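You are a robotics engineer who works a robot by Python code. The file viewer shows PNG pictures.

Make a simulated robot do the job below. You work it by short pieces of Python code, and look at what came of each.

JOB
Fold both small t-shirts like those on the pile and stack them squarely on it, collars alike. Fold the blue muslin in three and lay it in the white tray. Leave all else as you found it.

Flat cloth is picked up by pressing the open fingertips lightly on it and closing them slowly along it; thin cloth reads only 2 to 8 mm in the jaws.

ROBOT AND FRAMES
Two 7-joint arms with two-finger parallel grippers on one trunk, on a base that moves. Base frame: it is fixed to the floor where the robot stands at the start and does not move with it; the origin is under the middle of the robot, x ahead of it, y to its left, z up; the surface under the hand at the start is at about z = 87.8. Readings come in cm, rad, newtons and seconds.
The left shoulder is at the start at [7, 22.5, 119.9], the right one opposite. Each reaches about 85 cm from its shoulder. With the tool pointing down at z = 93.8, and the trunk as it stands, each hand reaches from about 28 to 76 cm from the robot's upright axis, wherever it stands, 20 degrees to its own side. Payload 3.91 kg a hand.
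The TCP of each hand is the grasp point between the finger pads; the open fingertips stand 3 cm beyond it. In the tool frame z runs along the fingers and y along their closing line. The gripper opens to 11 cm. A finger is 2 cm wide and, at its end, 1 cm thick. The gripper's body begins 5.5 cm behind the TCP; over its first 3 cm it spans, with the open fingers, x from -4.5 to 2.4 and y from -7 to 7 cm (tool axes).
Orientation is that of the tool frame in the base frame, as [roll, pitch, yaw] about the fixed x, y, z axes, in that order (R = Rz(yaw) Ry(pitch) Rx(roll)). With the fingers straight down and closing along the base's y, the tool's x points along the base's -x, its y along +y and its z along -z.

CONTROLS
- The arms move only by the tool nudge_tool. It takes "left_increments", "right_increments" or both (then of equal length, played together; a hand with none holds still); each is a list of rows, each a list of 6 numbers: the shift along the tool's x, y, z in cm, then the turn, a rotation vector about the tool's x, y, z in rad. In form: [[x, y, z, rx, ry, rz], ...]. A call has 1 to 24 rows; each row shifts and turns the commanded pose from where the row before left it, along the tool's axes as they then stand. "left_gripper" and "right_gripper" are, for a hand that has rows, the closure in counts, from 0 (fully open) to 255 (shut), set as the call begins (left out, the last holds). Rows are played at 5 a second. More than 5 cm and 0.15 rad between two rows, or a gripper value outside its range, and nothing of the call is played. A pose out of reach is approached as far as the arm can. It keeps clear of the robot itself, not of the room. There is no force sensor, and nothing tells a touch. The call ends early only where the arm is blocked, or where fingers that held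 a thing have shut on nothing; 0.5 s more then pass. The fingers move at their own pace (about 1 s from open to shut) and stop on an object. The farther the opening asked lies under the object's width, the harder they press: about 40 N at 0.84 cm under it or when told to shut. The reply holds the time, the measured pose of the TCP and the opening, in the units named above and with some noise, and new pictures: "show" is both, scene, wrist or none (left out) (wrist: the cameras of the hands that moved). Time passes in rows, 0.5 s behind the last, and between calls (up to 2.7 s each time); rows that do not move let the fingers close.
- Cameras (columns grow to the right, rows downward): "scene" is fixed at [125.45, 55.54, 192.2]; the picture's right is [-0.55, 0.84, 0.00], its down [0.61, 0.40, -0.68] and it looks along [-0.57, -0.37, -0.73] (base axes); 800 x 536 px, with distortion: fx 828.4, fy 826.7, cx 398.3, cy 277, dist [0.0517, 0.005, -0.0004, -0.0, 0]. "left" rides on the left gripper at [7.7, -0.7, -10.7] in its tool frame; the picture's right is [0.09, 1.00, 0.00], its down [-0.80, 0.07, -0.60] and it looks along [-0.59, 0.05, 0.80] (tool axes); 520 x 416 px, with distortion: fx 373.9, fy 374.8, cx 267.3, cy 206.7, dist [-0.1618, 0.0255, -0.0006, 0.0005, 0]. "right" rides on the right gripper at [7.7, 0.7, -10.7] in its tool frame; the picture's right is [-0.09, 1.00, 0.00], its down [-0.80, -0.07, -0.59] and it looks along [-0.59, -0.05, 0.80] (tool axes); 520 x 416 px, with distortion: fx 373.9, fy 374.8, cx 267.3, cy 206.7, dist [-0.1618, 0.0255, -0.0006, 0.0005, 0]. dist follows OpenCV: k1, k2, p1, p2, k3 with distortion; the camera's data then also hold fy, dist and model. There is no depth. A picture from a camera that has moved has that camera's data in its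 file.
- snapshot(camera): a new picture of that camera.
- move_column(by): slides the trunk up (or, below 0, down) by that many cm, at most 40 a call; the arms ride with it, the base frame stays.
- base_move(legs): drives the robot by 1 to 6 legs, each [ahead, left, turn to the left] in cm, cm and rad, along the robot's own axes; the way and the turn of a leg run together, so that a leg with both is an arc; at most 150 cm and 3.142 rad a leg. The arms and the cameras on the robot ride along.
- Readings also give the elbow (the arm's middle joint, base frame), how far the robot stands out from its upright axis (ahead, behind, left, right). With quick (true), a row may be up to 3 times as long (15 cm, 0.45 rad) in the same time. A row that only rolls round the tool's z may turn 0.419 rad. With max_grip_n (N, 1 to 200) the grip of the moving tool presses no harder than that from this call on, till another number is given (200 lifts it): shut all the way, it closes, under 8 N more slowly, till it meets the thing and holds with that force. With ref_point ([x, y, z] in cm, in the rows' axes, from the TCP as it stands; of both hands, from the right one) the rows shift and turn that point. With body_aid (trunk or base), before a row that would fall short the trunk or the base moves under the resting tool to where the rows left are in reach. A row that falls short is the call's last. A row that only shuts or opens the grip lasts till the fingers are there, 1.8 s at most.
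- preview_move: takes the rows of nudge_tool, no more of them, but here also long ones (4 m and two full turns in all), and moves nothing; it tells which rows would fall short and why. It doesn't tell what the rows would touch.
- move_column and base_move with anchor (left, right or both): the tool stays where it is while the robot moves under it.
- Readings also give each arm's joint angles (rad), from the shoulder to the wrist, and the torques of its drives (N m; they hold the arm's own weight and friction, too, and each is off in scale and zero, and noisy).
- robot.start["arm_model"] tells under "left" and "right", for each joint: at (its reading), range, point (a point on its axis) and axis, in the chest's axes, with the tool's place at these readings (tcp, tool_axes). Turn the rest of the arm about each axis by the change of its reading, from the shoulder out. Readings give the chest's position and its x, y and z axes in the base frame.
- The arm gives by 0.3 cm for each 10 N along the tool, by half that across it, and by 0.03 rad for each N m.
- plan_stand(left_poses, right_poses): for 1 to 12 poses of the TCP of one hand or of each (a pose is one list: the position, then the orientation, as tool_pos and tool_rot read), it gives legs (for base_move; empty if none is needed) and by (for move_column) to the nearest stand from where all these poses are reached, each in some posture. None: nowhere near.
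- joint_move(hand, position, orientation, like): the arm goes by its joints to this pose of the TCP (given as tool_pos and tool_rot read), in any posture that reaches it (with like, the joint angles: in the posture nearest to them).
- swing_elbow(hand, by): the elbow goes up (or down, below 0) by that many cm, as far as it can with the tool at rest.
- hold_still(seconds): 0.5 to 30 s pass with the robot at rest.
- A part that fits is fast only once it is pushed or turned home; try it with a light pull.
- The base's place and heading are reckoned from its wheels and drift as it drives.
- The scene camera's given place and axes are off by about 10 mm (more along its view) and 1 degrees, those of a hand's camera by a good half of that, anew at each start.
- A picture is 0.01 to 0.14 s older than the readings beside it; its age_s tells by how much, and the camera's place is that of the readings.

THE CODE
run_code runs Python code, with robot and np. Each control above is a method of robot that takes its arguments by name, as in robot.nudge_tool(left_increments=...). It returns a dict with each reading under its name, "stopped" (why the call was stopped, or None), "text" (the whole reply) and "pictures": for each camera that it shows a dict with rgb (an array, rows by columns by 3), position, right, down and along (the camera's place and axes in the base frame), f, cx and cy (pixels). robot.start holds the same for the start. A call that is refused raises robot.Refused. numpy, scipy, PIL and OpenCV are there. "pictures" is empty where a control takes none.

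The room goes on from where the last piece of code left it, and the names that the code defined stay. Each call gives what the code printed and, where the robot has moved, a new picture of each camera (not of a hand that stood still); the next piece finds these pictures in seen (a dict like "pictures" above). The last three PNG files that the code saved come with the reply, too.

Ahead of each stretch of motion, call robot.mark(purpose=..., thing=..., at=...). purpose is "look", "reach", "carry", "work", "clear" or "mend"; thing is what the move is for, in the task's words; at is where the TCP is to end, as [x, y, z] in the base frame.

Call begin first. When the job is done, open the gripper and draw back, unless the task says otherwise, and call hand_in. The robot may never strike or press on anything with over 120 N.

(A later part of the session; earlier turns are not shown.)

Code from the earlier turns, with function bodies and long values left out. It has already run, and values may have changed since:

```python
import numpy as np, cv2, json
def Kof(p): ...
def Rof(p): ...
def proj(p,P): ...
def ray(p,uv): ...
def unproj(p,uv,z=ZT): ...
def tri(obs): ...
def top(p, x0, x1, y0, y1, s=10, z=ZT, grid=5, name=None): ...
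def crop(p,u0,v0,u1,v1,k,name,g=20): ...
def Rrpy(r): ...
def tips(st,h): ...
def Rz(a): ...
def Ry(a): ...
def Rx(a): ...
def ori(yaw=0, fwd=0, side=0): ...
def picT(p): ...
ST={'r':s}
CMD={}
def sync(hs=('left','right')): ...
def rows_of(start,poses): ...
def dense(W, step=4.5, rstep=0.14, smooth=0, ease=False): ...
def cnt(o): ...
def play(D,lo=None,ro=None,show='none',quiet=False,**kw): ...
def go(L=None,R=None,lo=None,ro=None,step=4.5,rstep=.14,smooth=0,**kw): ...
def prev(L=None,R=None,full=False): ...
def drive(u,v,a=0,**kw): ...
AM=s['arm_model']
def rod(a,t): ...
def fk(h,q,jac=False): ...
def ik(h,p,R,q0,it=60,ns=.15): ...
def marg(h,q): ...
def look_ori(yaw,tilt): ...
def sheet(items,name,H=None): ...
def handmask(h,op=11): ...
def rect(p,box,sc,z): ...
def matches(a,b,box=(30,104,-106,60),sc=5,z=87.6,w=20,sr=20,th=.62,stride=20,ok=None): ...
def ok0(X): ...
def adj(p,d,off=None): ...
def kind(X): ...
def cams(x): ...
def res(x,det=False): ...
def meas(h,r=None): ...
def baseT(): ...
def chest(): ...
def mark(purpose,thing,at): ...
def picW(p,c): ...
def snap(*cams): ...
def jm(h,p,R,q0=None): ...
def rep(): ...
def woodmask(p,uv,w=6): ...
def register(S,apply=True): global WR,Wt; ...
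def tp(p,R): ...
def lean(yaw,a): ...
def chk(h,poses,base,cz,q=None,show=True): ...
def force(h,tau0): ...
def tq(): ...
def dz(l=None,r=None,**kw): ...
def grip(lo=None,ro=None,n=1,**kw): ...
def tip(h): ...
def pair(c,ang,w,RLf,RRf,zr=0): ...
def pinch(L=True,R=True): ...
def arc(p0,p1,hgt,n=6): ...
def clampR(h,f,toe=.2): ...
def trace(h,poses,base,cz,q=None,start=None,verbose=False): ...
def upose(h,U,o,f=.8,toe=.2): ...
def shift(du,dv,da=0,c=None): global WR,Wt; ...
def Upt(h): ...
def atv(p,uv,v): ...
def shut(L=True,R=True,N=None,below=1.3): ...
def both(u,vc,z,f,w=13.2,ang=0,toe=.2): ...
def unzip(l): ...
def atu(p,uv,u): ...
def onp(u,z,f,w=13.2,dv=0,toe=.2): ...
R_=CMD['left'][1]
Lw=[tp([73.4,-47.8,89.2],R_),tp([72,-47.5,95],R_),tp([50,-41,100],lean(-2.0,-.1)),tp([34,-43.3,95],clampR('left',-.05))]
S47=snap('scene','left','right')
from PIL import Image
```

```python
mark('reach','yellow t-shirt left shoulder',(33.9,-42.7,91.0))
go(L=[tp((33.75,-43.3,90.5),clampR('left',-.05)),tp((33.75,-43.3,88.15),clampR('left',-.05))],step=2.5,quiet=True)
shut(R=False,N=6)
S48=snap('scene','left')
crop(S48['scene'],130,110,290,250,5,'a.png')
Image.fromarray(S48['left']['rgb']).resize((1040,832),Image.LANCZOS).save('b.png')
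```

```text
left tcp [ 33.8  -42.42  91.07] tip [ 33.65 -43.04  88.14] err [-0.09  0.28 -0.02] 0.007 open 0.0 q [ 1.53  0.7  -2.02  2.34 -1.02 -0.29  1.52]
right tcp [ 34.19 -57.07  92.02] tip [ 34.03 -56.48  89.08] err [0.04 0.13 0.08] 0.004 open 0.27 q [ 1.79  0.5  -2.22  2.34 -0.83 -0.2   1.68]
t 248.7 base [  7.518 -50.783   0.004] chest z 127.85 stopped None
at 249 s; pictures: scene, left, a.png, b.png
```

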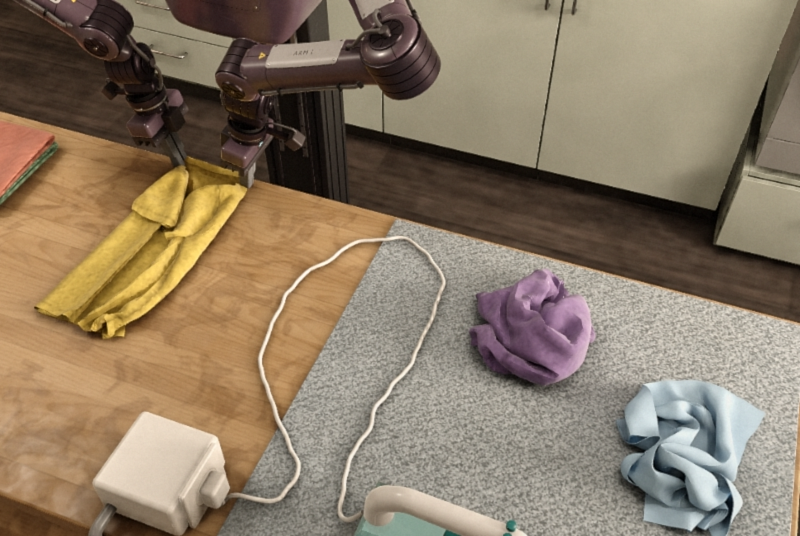

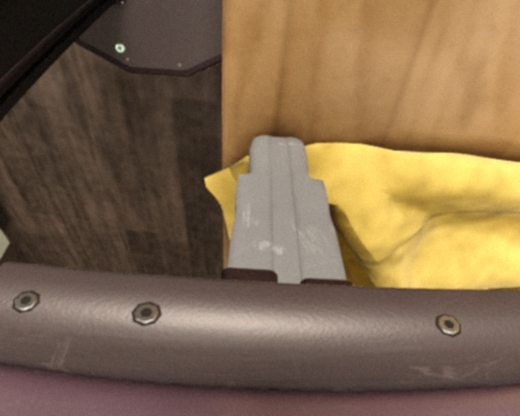

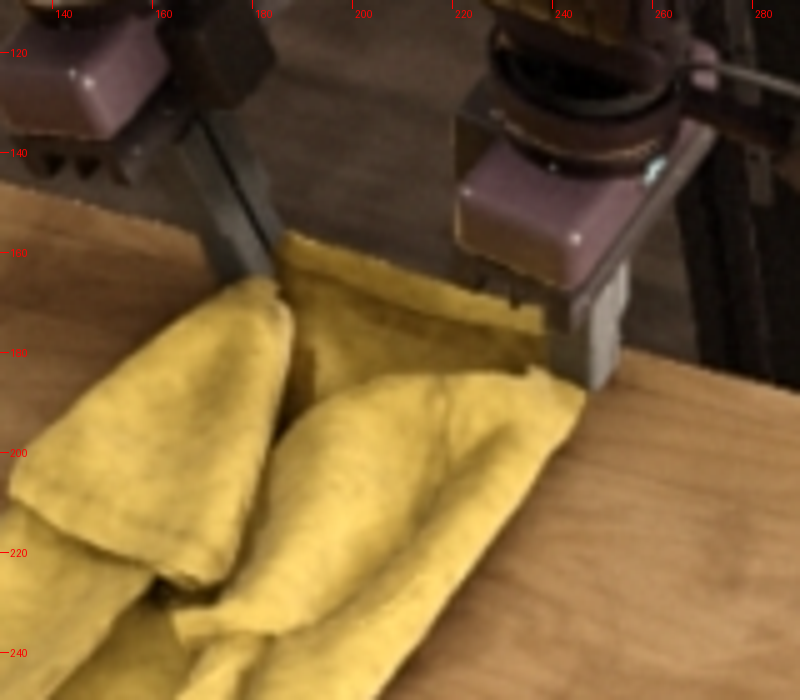

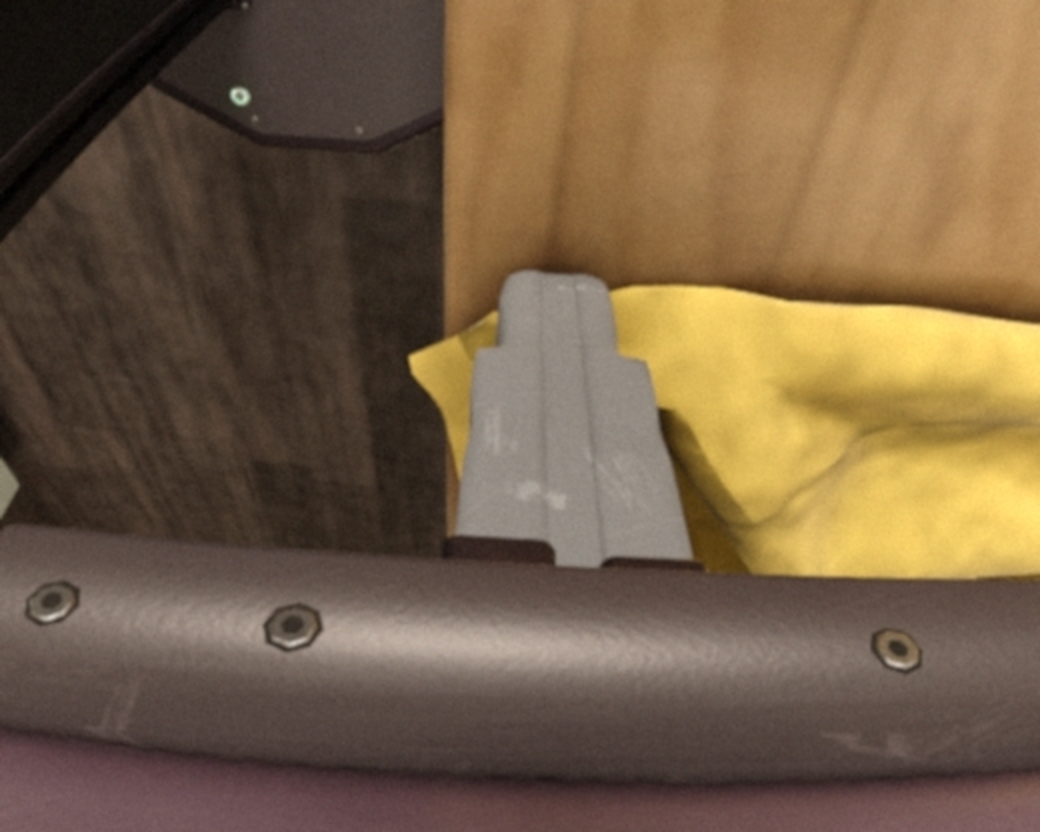

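```python
p=S48['left']
for z in (88.2,88.8,89.4):
    print(z,[unproj(p,np.array([uv],float),z)[0].round(1)[:2] for uv in [(205,178),(248,156),(308,144),(330,142),(400,150),(500,160),(228,225)]])
print(p['position'])
p=S48['scene']
for z in (88.2,88.8,89.4):
    print(z,[unproj(p,np.array([uv],float),z)[0].round(1)[:2] for uv in [(246.5,190),(238,171),(187,156),(236,183)]])
print(proj(p,np.array([[33.65,-43.04,88.14],[34.03,-56.48,89.08]])))
```

```text
88.2 [array([ 30.9, -44.4]), array([ 32.6, -42.9]), array([ 34.8, -42. ]), array([ 35.7, -41.8]), array([ 38.4, -41.8]), array([ 42.6, -41.6]), array([ 31.8, -47.4])]
88.8 [array([ 31. , -43.8]), array([ 32.6, -42.4]), array([ 34.8, -41.5]), array([ 35.5, -41.3]), array([ 38.1, -41.3]), array([ 42.1, -41.1]), array([ 31.9, -46.6])]
89.4 [array([ 31.1, -43.2]), array([ 32.7, -41.9]), array([ 34.7, -41.1]), array([ 35.4, -40.9]), array([ 37.8, -40.9]), array([ 41.6, -40.7]), array([ 32. , -45.8])]
[ 33.26136016 -33.25128162  99.44403668]
88.2 [array([ 35.6, -41.4]), array([ 31.4, -45.5]), array([ 31.1, -56.7]), array([ 34.6, -44.1])]
88.8 [array([ 36.2, -41. ]), array([ 32., -45.]), array([ 31.7, -56.2]), array([ 35.2, -43.7])]
89.4 [array([ 36.8, -40.6]), array([ 32.6, -44.6]), array([ 32.3, -55.7]), array([ 35.7, -43.3])]
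[[243.82334148 181.49956168]
 [178.83658493 161.85209204]]
at 249 s; pictures: none, as the robot has not moved
```

```python
print(AM['left']['lim'])
for f_ in (.2,.35,.5):
    w=[tp((33.2,-43.4,89.3),clampR('left',.05)),upose('left',(33.5,-43.9,89),3.2,f_),upose('left',(33.5,-43.9,87.8),3.2,f_),upose('left',(32.3,-43.9,87.8),3.2,f_)]
    prev(L=w)
```

```text
[[-1.15192  2.96706]
 [-0.40143  2.56563]
 [-2.56563  2.56563]
 [ 0.03491  2.51327]
 [-1.46608  1.46608]
 [-2.00713  2.00713]
 [-3.00197  3.00197]]
every row is in reach
left hand would fall short: row 2, 3, 4 (row 2: the arm would meet the robot's body; short by 0.5 cm and 0.07 rad; the last pose is in reach with the trunk moved by 5.0 cm; with body_aid the robot looks for a place from which the rows are in reach)
left hand would fall short: row 2, 3, 4 (row 2: the arm would meet the robot's body; short by 1.2 cm and 0.192 rad; the last pose is in reach with the trunk moved by 5.0 cm; with body_aid the robot looks for a place from which the rows are in reach)
at 249 s; pictures: scene
```

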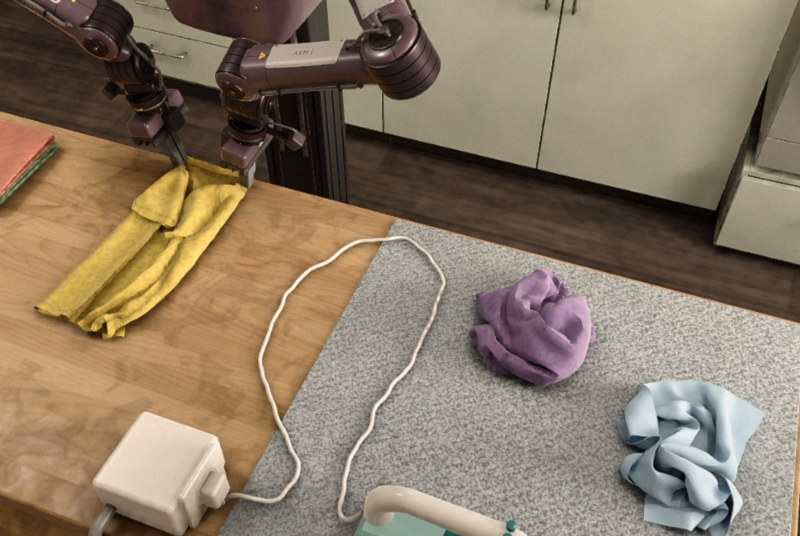

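```python
mark('work','yellow t-shirt: press the left fold flat',(38,-42,92))
Rq=clampR('left',.08,.1)
w=[tp((34,-43,92),clampR('left',0)),tp((55,-43,94),Rq)]
for u_,v_ in [(71,-44.6),(63,-42.8),(55,-42.1),(47,-41.9),(39.5,-42.0)]:
    w+=[tp((u_,v_,91.6),Rq),tp((u_,v_,88.25),Rq),tp((u_,v_,88.2),Rq),tp((u_,v_,91.6),Rq)]
r=prev(L=w)
if 'every row' in r['text']:
    go(L=w[:1],quiet=True,max_grip_n=200)
    go(L=w[1:3],lo=3.3,smooth=1,quiet=True)
    D=[]
    for i in range(5):
        a=w[2+4*i:6+4*i]
        D+=[a[1],a[2],a[3]]
        if i<4:
            b=w[6+4*i]; D+=[((a[3][0]+b[0])/2,Rq),b]
    play({'left':D})
S49=snap('scene','left')
crop(S49['scene'],20,140,280,360,5,'a.png')
top(S49['scene'],28,80,-66,-34,s=20,z=88.8,name='b.png')
```

```text
every row is in reach
left tcp [ 39.11 -41.67  94.48] tip [ 39.34 -41.96  91.5 ] err [-0.15  0.03 -0.1 ] 0.004 open 3.3 q [ 1.66  0.63 -1.95  2.31 -1.18 -0.25  1.61]
right tcp [ 34.17 -57.08  92.01] tip [ 34.01 -56.48  89.07] err [0.02 0.12 0.07] 0.004 open 0.27 q [ 1.79  0.5  -2.22  2.34 -0.83 -0.2   1.68]
t 257.5 base [  7.518 -50.783   0.004] chest z 127.76 stopped None
at 258 s; pictures: scene, left, a.png, b.png
```

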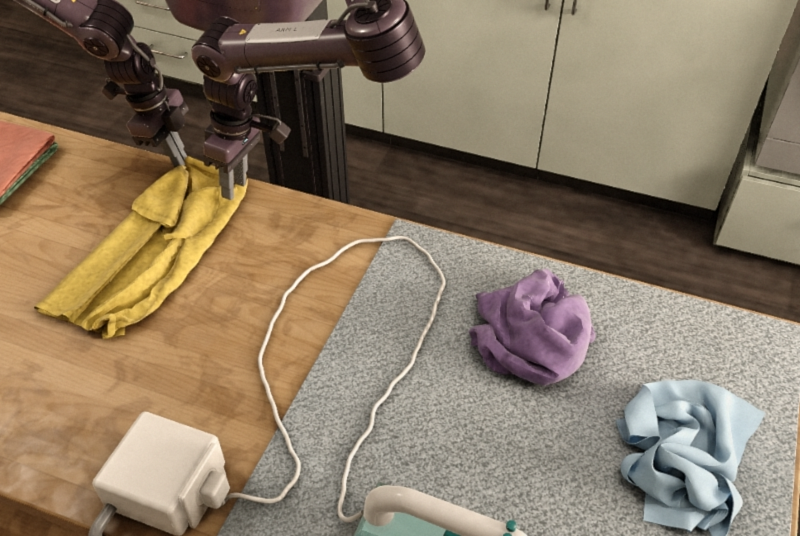

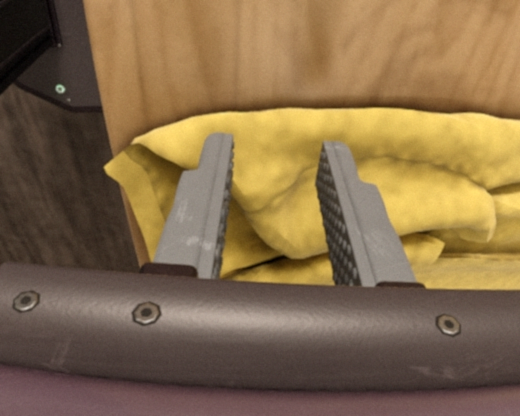

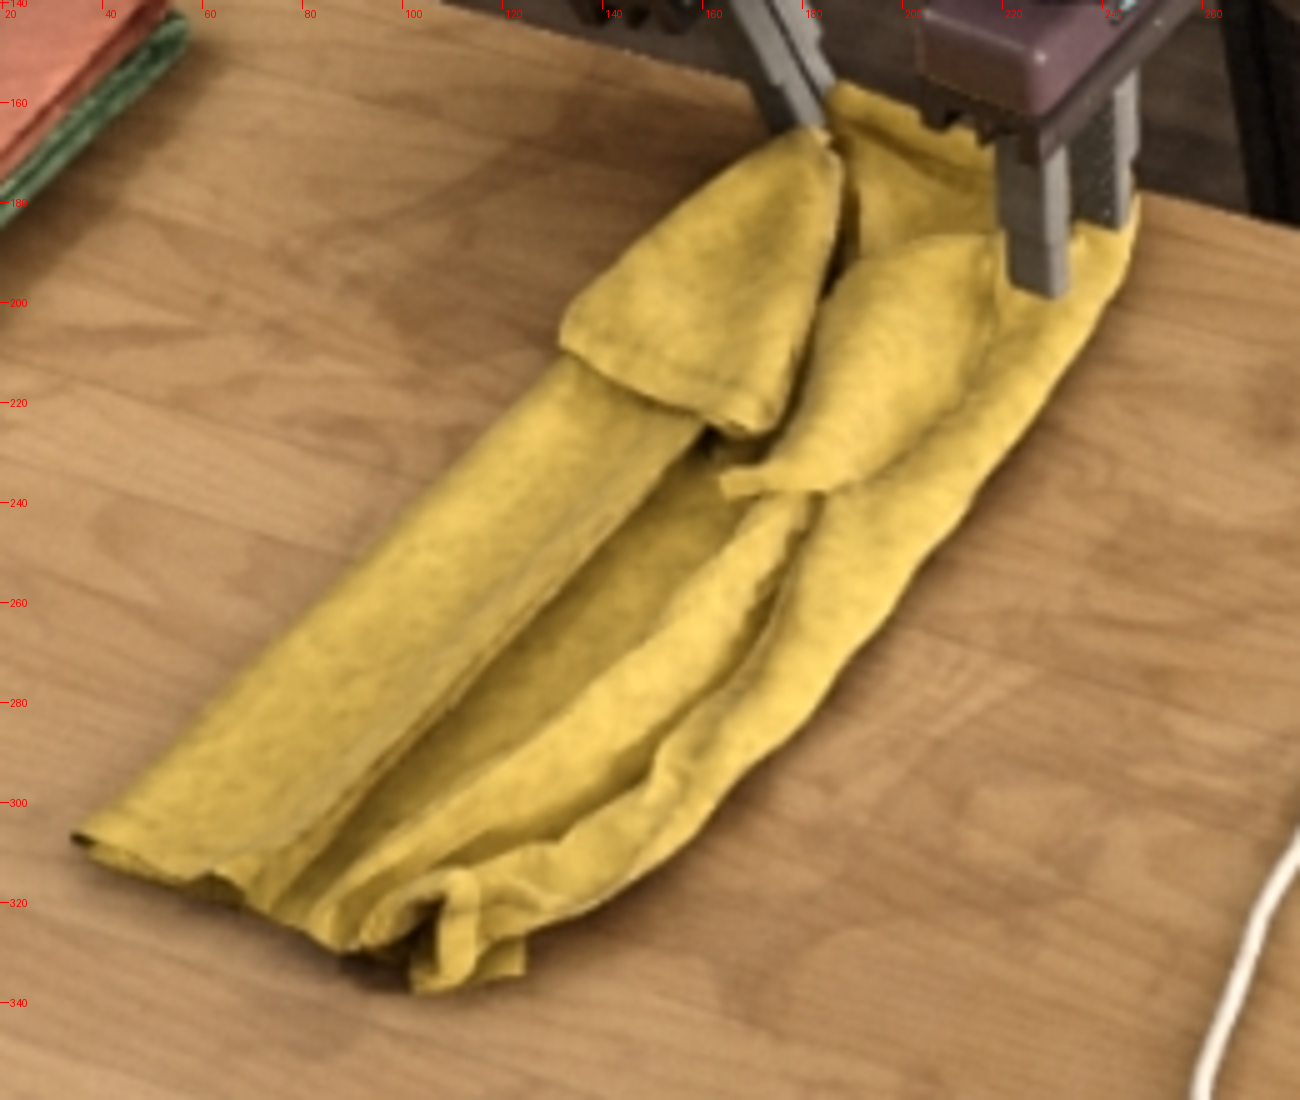

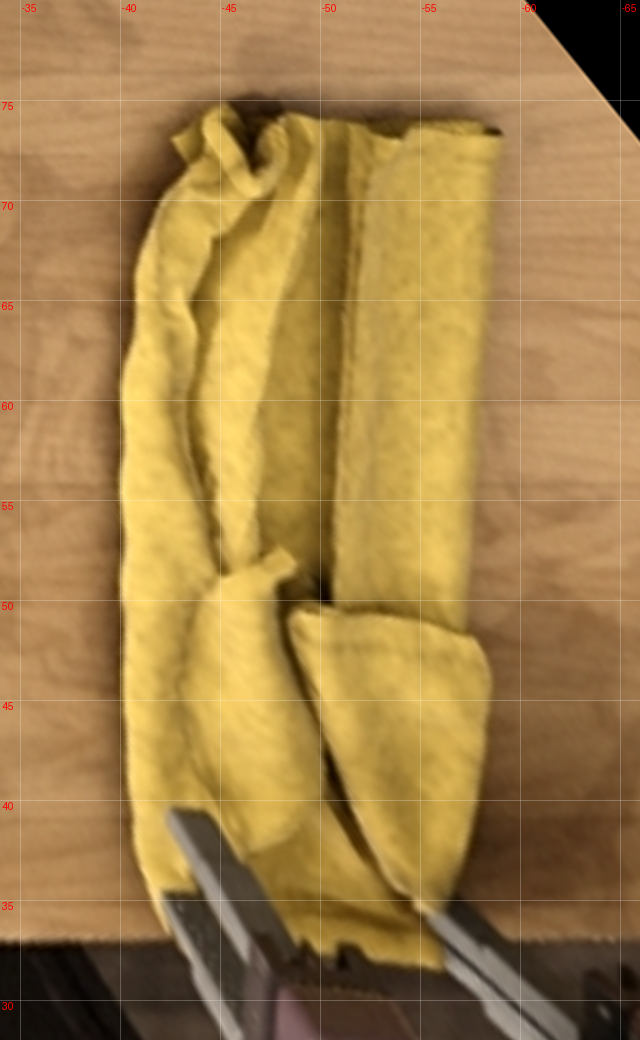

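```python
mark('work','yellow t-shirt: spread the left flap flat',(70.5,-45.3,97))
Rq=lean(0,-.15); print(Rq[:,2])
w=[tp((50,-43.5,96),clampR('left',.1,0)@Rz(-.6)),tp((71,-45.3,95),Rq)]
print(np.round(w[0][1],2))
r=prev(L=w)
if 'every row' in r['text']: go(L=w,lo=3.6,smooth=1)
S50=snap('scene','left')
Image.fromarray(S50['left']['rgb']).resize((1040,832),Image.LANCZOS).save('a.png')
top(S50['left'],50,80,-62,-36,s=30,z=88.6,name='b.png')
```

```text
[ 0.14943813  0.         -0.98877108]
[[-0.56  0.82  0.1 ]
 [ 0.83  0.56  0.  ]
 [-0.06  0.08 -1.  ]]
every row is in reach
left tcp [ 70.45 -45.33  97.84] tip [ 70.9  -45.31  94.87] err [-0.1  -0.03 -0.13] 0.004 open 3.6 q [ 1.67  0.09 -1.94  0.96 -1.23  0.17  2.48]
right tcp [ 34.17 -57.12  92.01] tip [ 34.01 -56.52  89.07] err [0.02 0.08 0.07] 0.004 open 0.27 q [ 1.79  0.5  -2.22  2.35 -0.83 -0.2   1.69]
t 260.5 base [  7.518 -50.783   0.004] chest z 127.65 stopped None
at 261 s; pictures: scene, left, a.png, b.png
```

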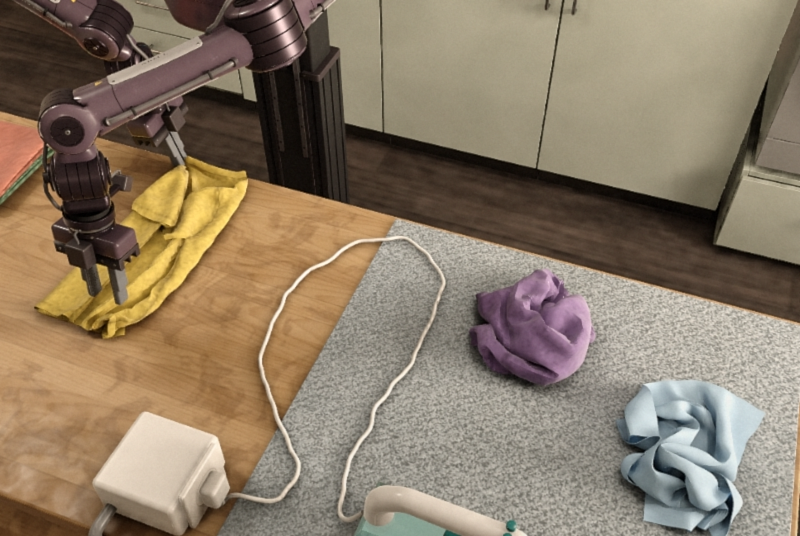

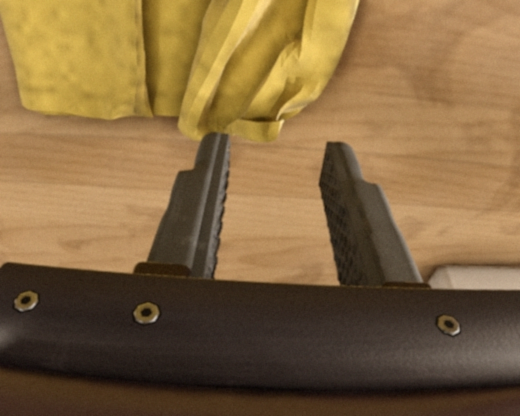

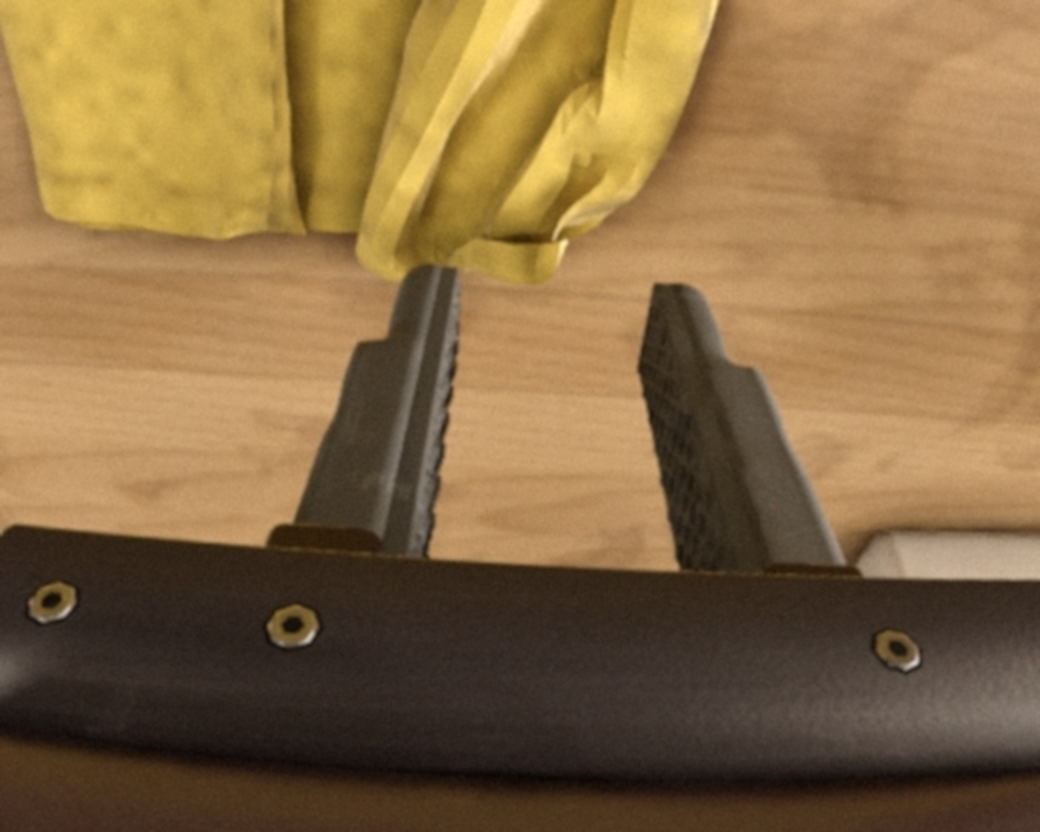

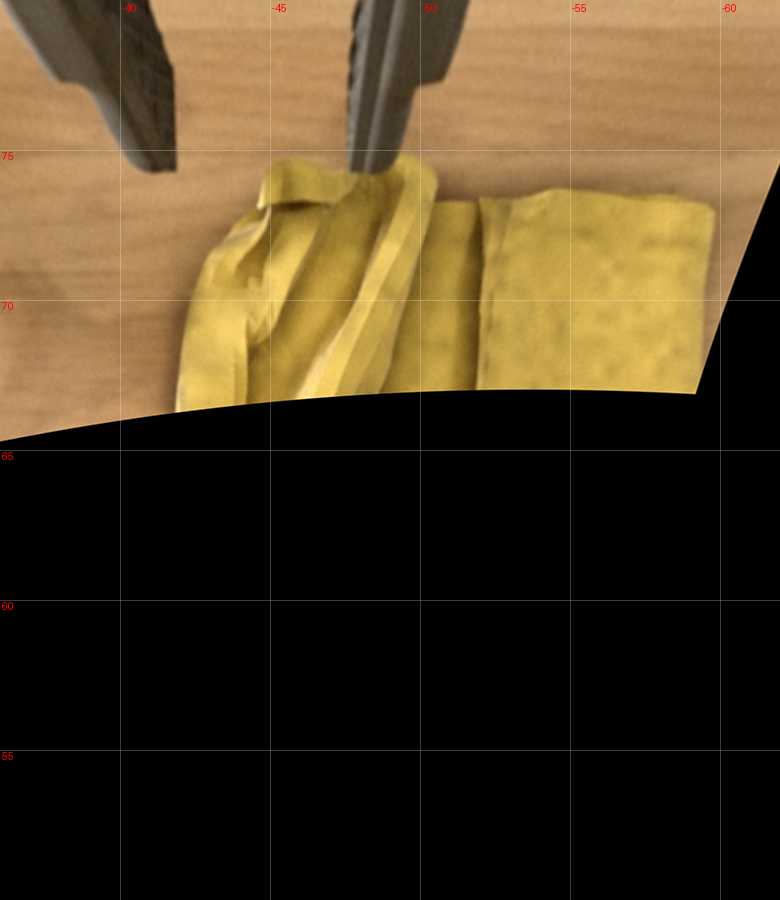

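```python
def spread(h,u,vo,o0,o1,sgn,Rq,z=88.15,hz=92.5,via=[]):
    # outer fingertip centre stays at vo; inner one runs in direction sgn along v
    c0=vo+sgn*(o0/2+.5); c1=vo+sgn*(o1/2+.5)
    k='L' if h=='left' else 'R'; ko='lo' if h=='left' else 'ro'
    go(**{k:via+[tp((u,c0,hz),Rq),tp((u,c0,z),Rq)],ko:o0},step=3,quiet=True)
    play({h:[tp((u,(c0+c1)/2,z),Rq),tp((u,c1,z),Rq)]},**{ko:o1},quiet=True)
    return [tp((u,c1,hz),Rq)]
Rq=lean(0,-.08)
v_=spread('left',70.5,-43.7,2.6,6.8,-1,Rq)
go(L=v_,quiet=True)
S51=snap('scene','left')
crop(S51['scene'],20,200,220,360,5,'a.png')
Image.fromarray(S51['left']['rgb']).resize((1040,832),Image.LANCZOS).save('b.png')
rep()
```

```text
left tcp [ 70.16 -47.55  95.39] tip [ 70.39 -47.54  92.4 ] err [-0.1   0.05 -0.1 ] 0.004 open 6.8 q [ 1.6  -0.05 -1.94  0.73 -1.28  0.23  2.4 ]
right tcp [ 34.18 -57.14  92.01] tip [ 34.03 -56.54  89.07] err [0.03 0.06 0.07] 0.003 open 0.27 q [ 1.79  0.5  -2.22  2.35 -0.83 -0.2   1.69]
t 264.0 base [  7.518 -50.783   0.004] chest z 127.65 stopped None
at 264 s; pictures: scene, left, a.png, b.png
```

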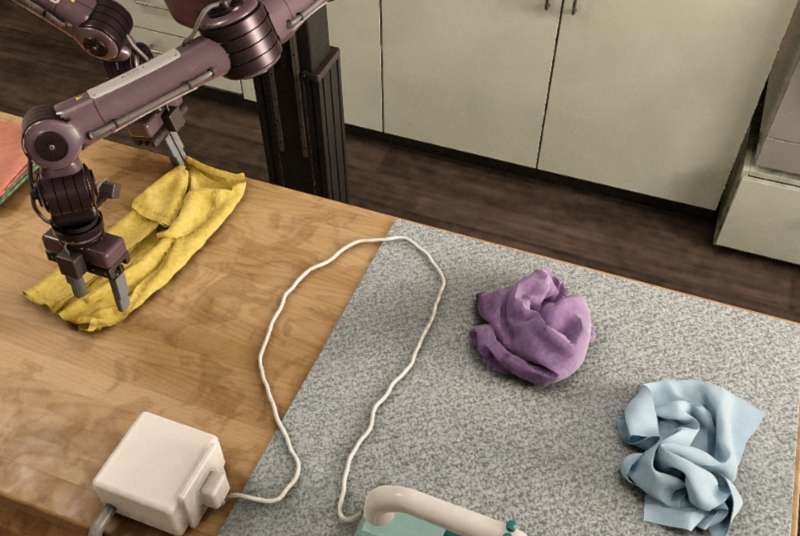

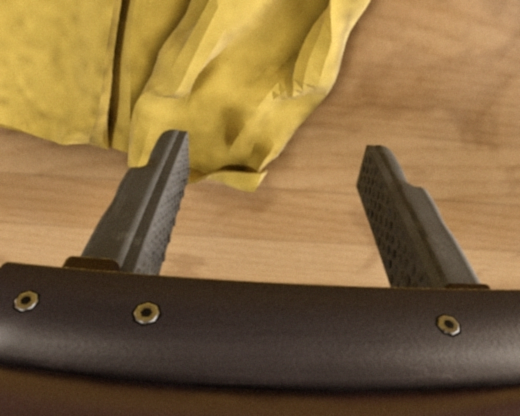

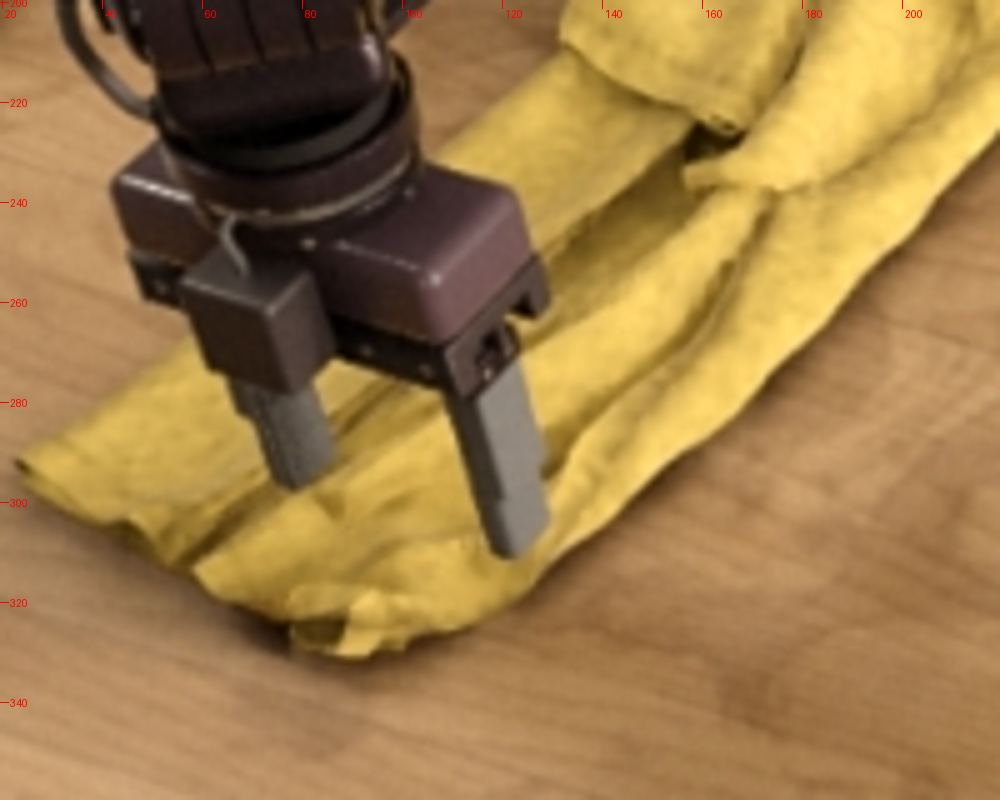

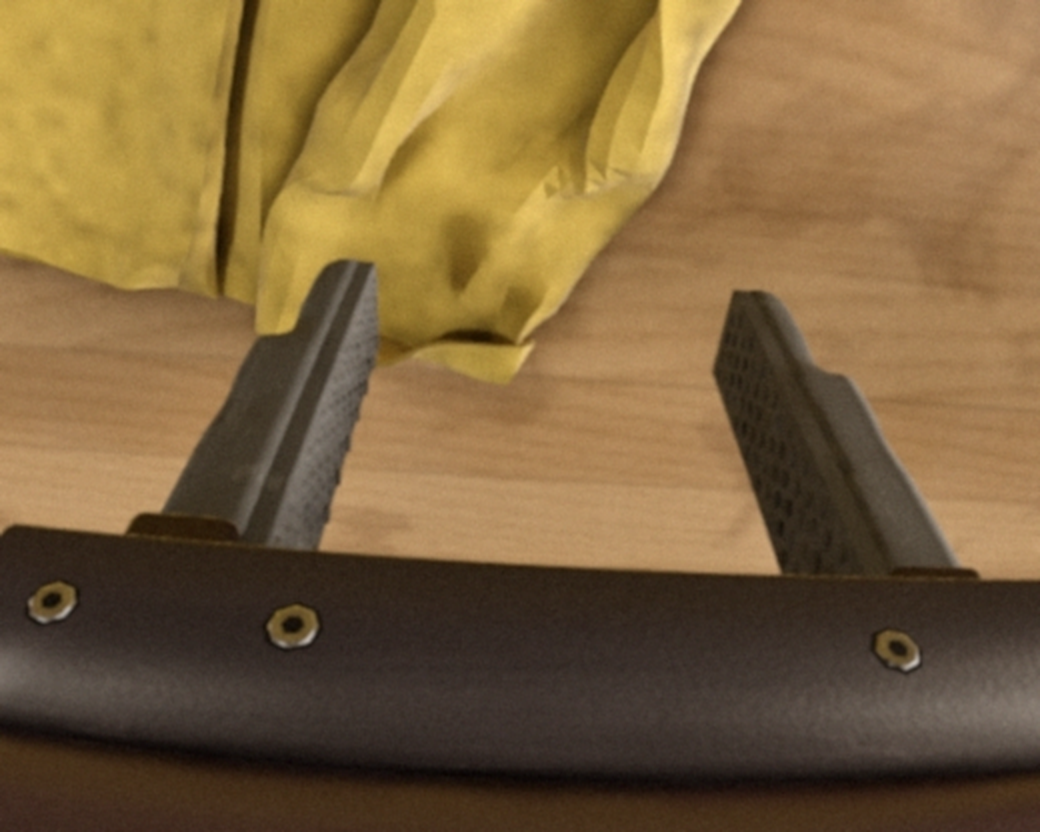

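```python
qL=np.array([1.53,0.7,-2.02,2.34,-1.02,-0.29,1.52]); qR=np.array(ST['r']['right_joint angles'])
path=[both(32,-50,88.5,.4),both(30,-49.8,97,.2),both(29,-49.7,108,0),both(38,-50.3,108,-.2),both(48,-51,104,-.3),both(55,-51.5,97,-.3),both(58,-52,90.5,-.3),both(61,-52,90,-.15)]
Lp,Rp=unzip(path)
for bu in (-5,-2,1):
  for cz in (122,127.7):
    print(bu,cz); trace('left',Lp,(bu,-50.8,0),cz,q=qL); trace('right',Rp,(bu,-50.8,0),cz,q=qR)
```

```text
-5 122
left 0.14(j4) 0.09(j4) 0.23(j4) 0.29(j5) 0.23(j3) X5(j3) X16(j3) X14(j3)
right 0.16(j4) 0.12(j4) 0.26(j4) 0.30(j5) 0.22(j3) X5(j3) X16(j3) X14(j3)
-5 127.7
left 0.25(j4) 0.15(j4) 0.20(j4) 0.30(j5) 0.30(j3) X3(j3) X19(j3) X18(j3)
right 0.26(j4) 0.17(j4) 0.23(j4) 0.32(j5) 0.29(j3) X3(j3) X18(j3) X17(j3)
-2 122
left 0.06(j4) X2(j4) 0.13(j4) 0.28(j5) 0.32(j3) 0.12(j3) X4(j3) X0(j3)
right 0.08(j4) 0.02(j4) 0.16(j4) 0.30(j5) 0.31(j3) 0.12(j3) X3(j3) 0.09(j3)
-2 127.7
left 0.17(j4) 0.05(j4) 0.09(j4) 0.30(j5) 0.35(j5) 0.17(j3) X6(j3) X3(j3)
right 0.19(j4) 0.08(j4) 0.12(j4) 0.32(j5) 0.35(j5) 0.16(j3) X5(j3) X2(j3)
1 122
left X2(j4) X8(j4) X7(j4) 0.27(j5) 0.35(j5) 0.25(j3) 0.16(j3) 0.26(j3)
right X1(j4) X6(j4) X4(j4) 0.29(j5) 0.35(j5) 0.23(j3) 0.15(j3) 0.27(j3)
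1 127.7
left 0.11(j4) X4(j4) X5(j4) 0.29(j5) 0.35(j5) 0.29(j3) 0.16(j3) 0.28(j3)
right 0.13(j4) X2(j4) X3(j4) 0.32(j5) 0.36(j5) 0.28(j3) 0.16(j3) 0.29(j3)
at 264 s; pictures: none, as the robot has not moved
```

```python
mark('reach','yellow t-shirt left shoulder',(31,-43,94))
cr=CMD['right']
drive(-2,-50.8,0,anchor='right')
w=[tp((48,-45,96),clampR('left',.15,.1)@Rz(-.7)),upose('left',(33.8,-43.6,92.5),3.2,.5)]
r=prev(L=w)
if 'every row' in r['text']: go(L=w,lo=3.2,smooth=1)
S52=snap('scene','left','right')
Image.fromarray(S52['left']['rgb']).resize((1040,832),Image.LANCZOS).save('a.png')
top(S52['scene'],26,80,-66,-34,s=16,z=88.6,name='b1.png'); top(S52['left'],26,80,-66,-34,s=16,z=88.6,name='b2.png'); sheet(['b1.png','b2.png'],'b.png')
```

```text
left tcp [ 60.88 -47.96  95.36] tip [ 61.11 -47.96  92.37] err [0. 0. 0.] 0.0 open 6.8 q [ 1.62 -0.05 -2.    0.76 -1.24  0.29  2.43]
right tcp [ 34.39 -57.23  91.92] tip [ 34.23 -56.64  88.98] err [0. 0. 0.] 0.0 open 0.27 q [ 1.83  0.51 -2.2   2.08 -0.83  0.03  1.5 ]
t 266.6 base [ -1.713 -51.27   -0.002] chest z 127.32 stopped None
every row is in reach
left tcp [ 31.07 -42.92  94.26] tip [ 32.48 -43.52  91.68] err [ 0.08  0.08 -0.05] 0.002 open 3.2 q [ 1.77  0.52 -2.22  2.45 -0.96 -0.82  1.69]
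right tcp [ 34.37 -57.16  92.02] tip [ 34.22 -56.57  89.08] err [-0.02  0.07  0.1 ] 0.002 open 0.27 q [ 1.83  0.51 -2.2   2.08 -0.83  0.03  1.5 ]
t 270.1 base [ -1.703 -51.272  -0.002] chest z 127.31 stopped None
at 270 s; pictures: scene, left, b1.png, b2.png, b.png
```

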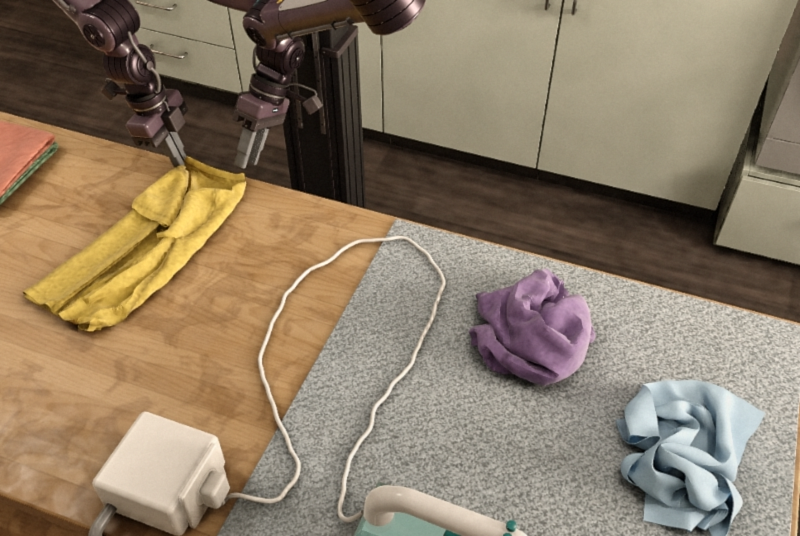

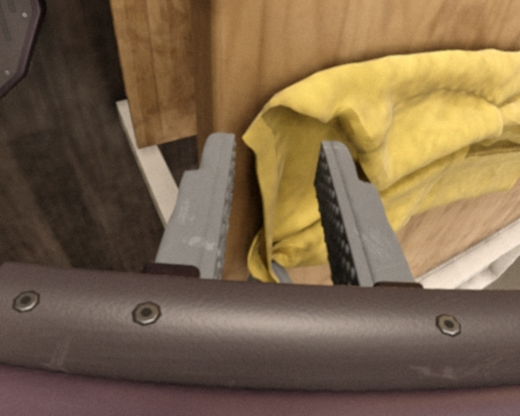

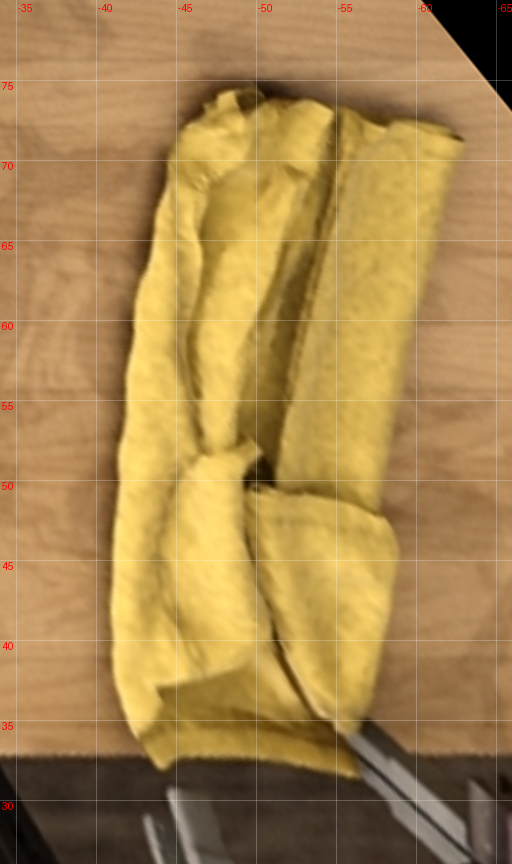

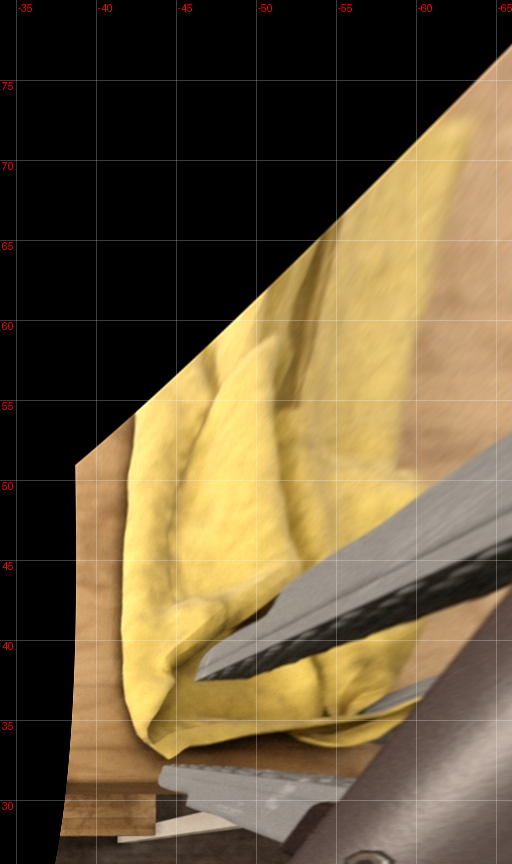

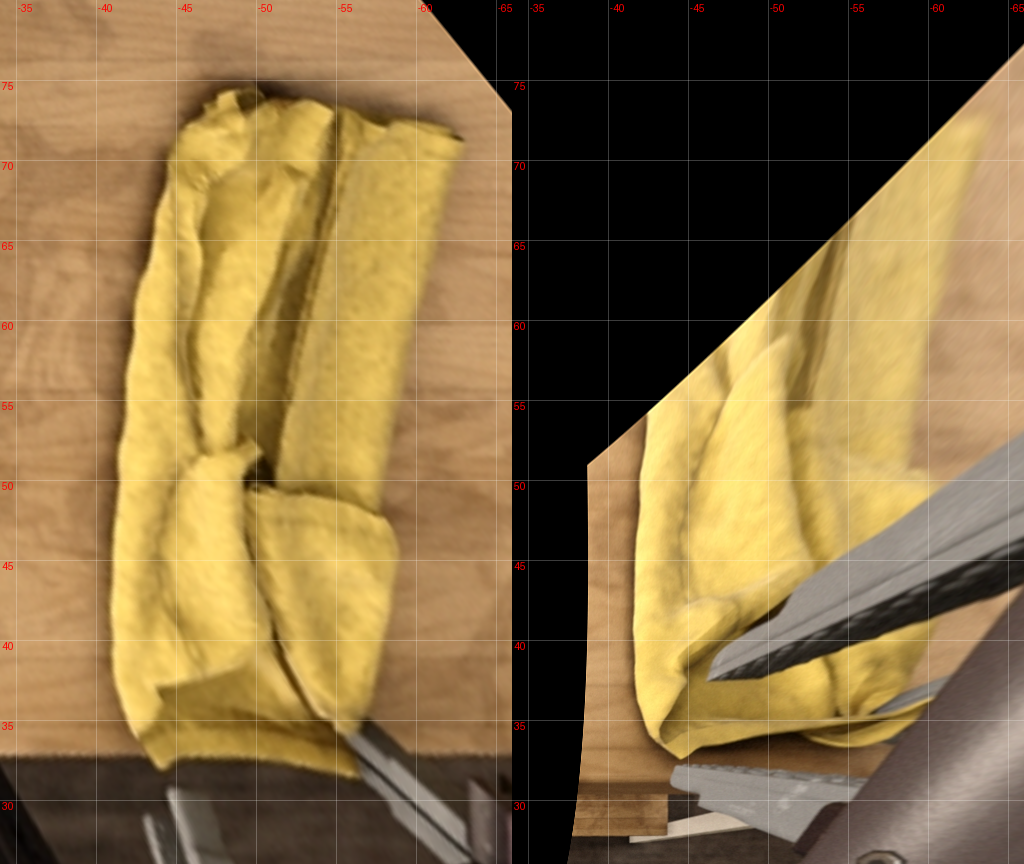

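```python
print(tri([(S52['left'],(244,134)),(S52['scene'],(244.5,175))]))
print(unproj(S52['left'],np.array([(212,10),(213,60),(216,120)],float),87.8).round(2))
for z in (88.4,89,89.6): print(z,unproj(S52['left'],np.array([(244,134),(272,97),(300,77),(325,124)],float),z).round(1)[:,:2].tolist())
Image.fromarray(S52['left']['rgb']).resize((1040,832),Image.LANCZOS).save('a.png')
crop(S52['scene'],160,120,280,220,8,'b.png',10)
```

```text
(array([ 32.43163077, -43.71725067,  88.87842877]), [0.34651603160899336, 0.346516031608986])
[[ 31.46 -38.85  87.8 ]
 [ 31.49 -40.89  87.8 ]
 [ 31.59 -43.86  87.8 ]]
88.4 [[32.8, -44.6], [34.1, -42.9], [35.5, -42.1], [37.6, -45.2]]
89 [[32.5, -44.1], [33.7, -42.4], [35.0, -41.7], [37.1, -44.7]]
89.6 [[32.1, -43.6], [33.4, -42.0], [34.6, -41.3], [36.5, -44.2]]
at 270 s; pictures: a.png, b.png
```

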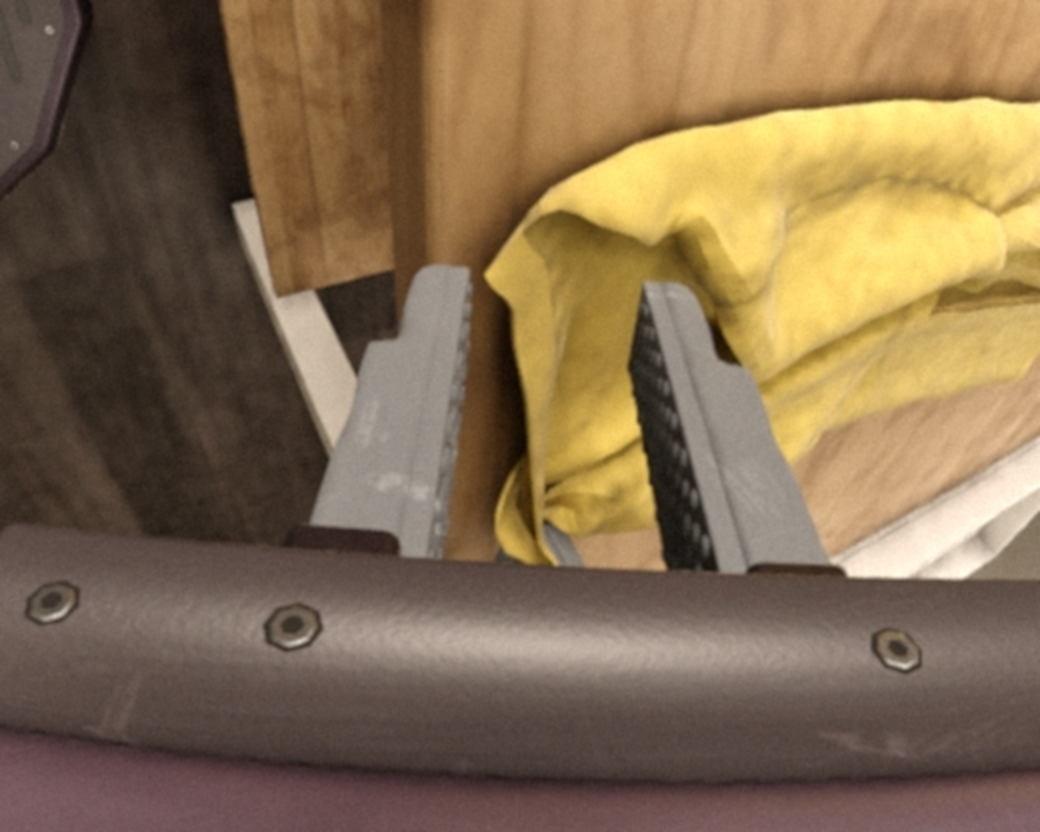

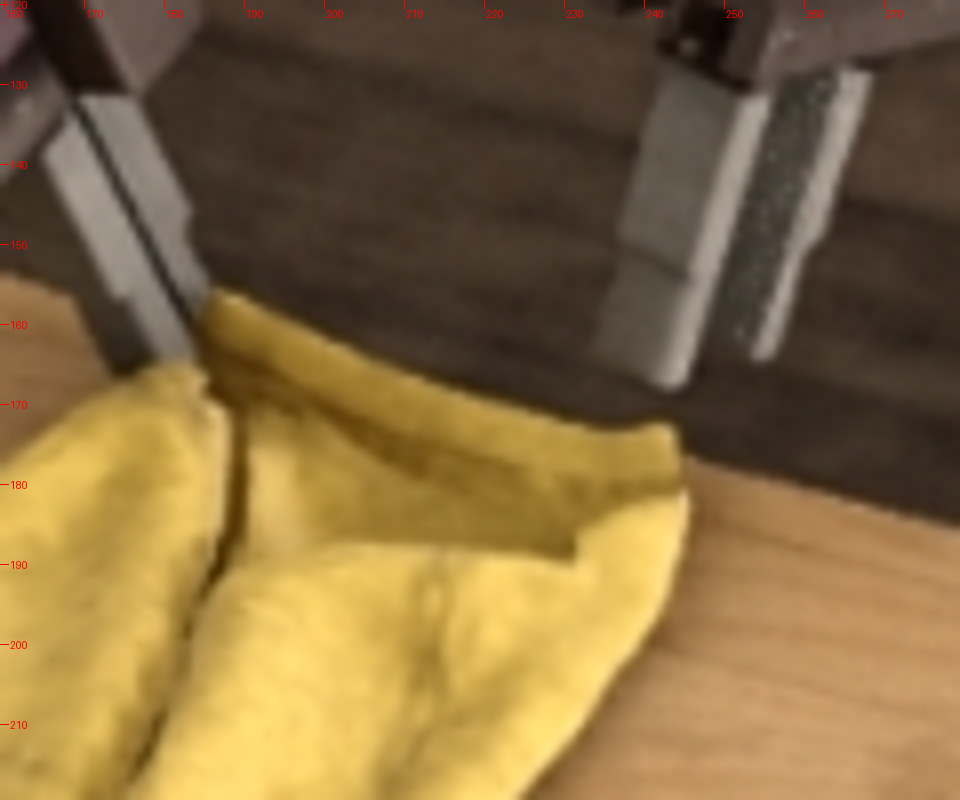

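```python
f_=.45
w1=[upose('left',(35.7,-43.5,90.5),3.2,f_),upose('left',(35.7,-43.5,87.85),3.2,f_)]
w2=[upose('left',(31.8,-43.4,87.85),3.2,f_)]
r2=[tp((31.2,-56.5,88.6),clampR('right',.35))]
r=prev(L=w1+w2,R=[CMD['right'],CMD['right']]+r2)
if 'every row' in r['text']:
    go(L=w1,step=2.5,quiet=True)
    go(L=w2,R=r2,step=1.3,quiet=True)
    go(L=[upose('left',(31.6,-43.4,87.9),1.6,f_)],lo=1.6,quiet=True)
    shut(R=False,N=6)
    print(Upt('left'))
S53=snap('scene','left','right')
Image.fromarray(S53['left']['rgb']).resize((1040,832),Image.LANCZOS).save('a.png')
crop(S53['scene'],160,110,280,210,8,'b.png',10)
```

```text
every row is in reach
!! stopped in row 4 (left hand): the arm was blocked; the commanded pose is now the measured one ["left joints allow a turn about the tool's z of: [4.712, -3.84]", "right joints allow a turn about the tool's z of: [1.571, -4.712]", 'trunk travel left (down, up): [-76.8, 17.2]', 'stopped in row 4 (left hand): the arm was blocked; the commanded pose is now the measured one']
left tcp [ 31.95 -42.77  91.76] tip [ 33.47 -43.36  89.24] err [2.87 0.03 1.96] 0.088 open 3.2 q [ 1.59  0.64 -2.17  2.39 -0.87 -0.95  1.44]
right tcp [ 31.15 -57.1   91.62] tip [ 31.86 -56.51  88.77] err [ 0.96 -0.01  0.26] 0.105 open 0.27 q [ 1.79  0.49 -2.22  2.31 -0.84 -0.46  1.61]
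t 272.6 base [ -1.694 -51.275  -0.002] chest z 127.0 stopped stopped in row 4 (left hand): the arm was blocked; the commanded pose is now the measured one
left tcp [ 30.11 -42.85  90.55] tip [ 31.4  -43.46  87.91] err [ 0.51 -0.05  0.35] 0.007 open 0.24 q [ 1.54  0.64 -2.19  2.38 -0.83 -0.91  1.4 ]
right tcp [ 31.43 -57.09  91.55] tip [ 32.14 -56.49  88.7 ] err [ 0.28  0.02 -0.07] 0.003 open 0.27 q [ 1.77  0.49 -2.24  2.29 -0.82 -0.48  1.59]
t 276.1 base [ -1.587 -51.125  -0.002] chest z 127.84 stopped None
[ 31.51 -43.46  87.97]
at 276 s; pictures: scene, right, left, a.png, b.png
```

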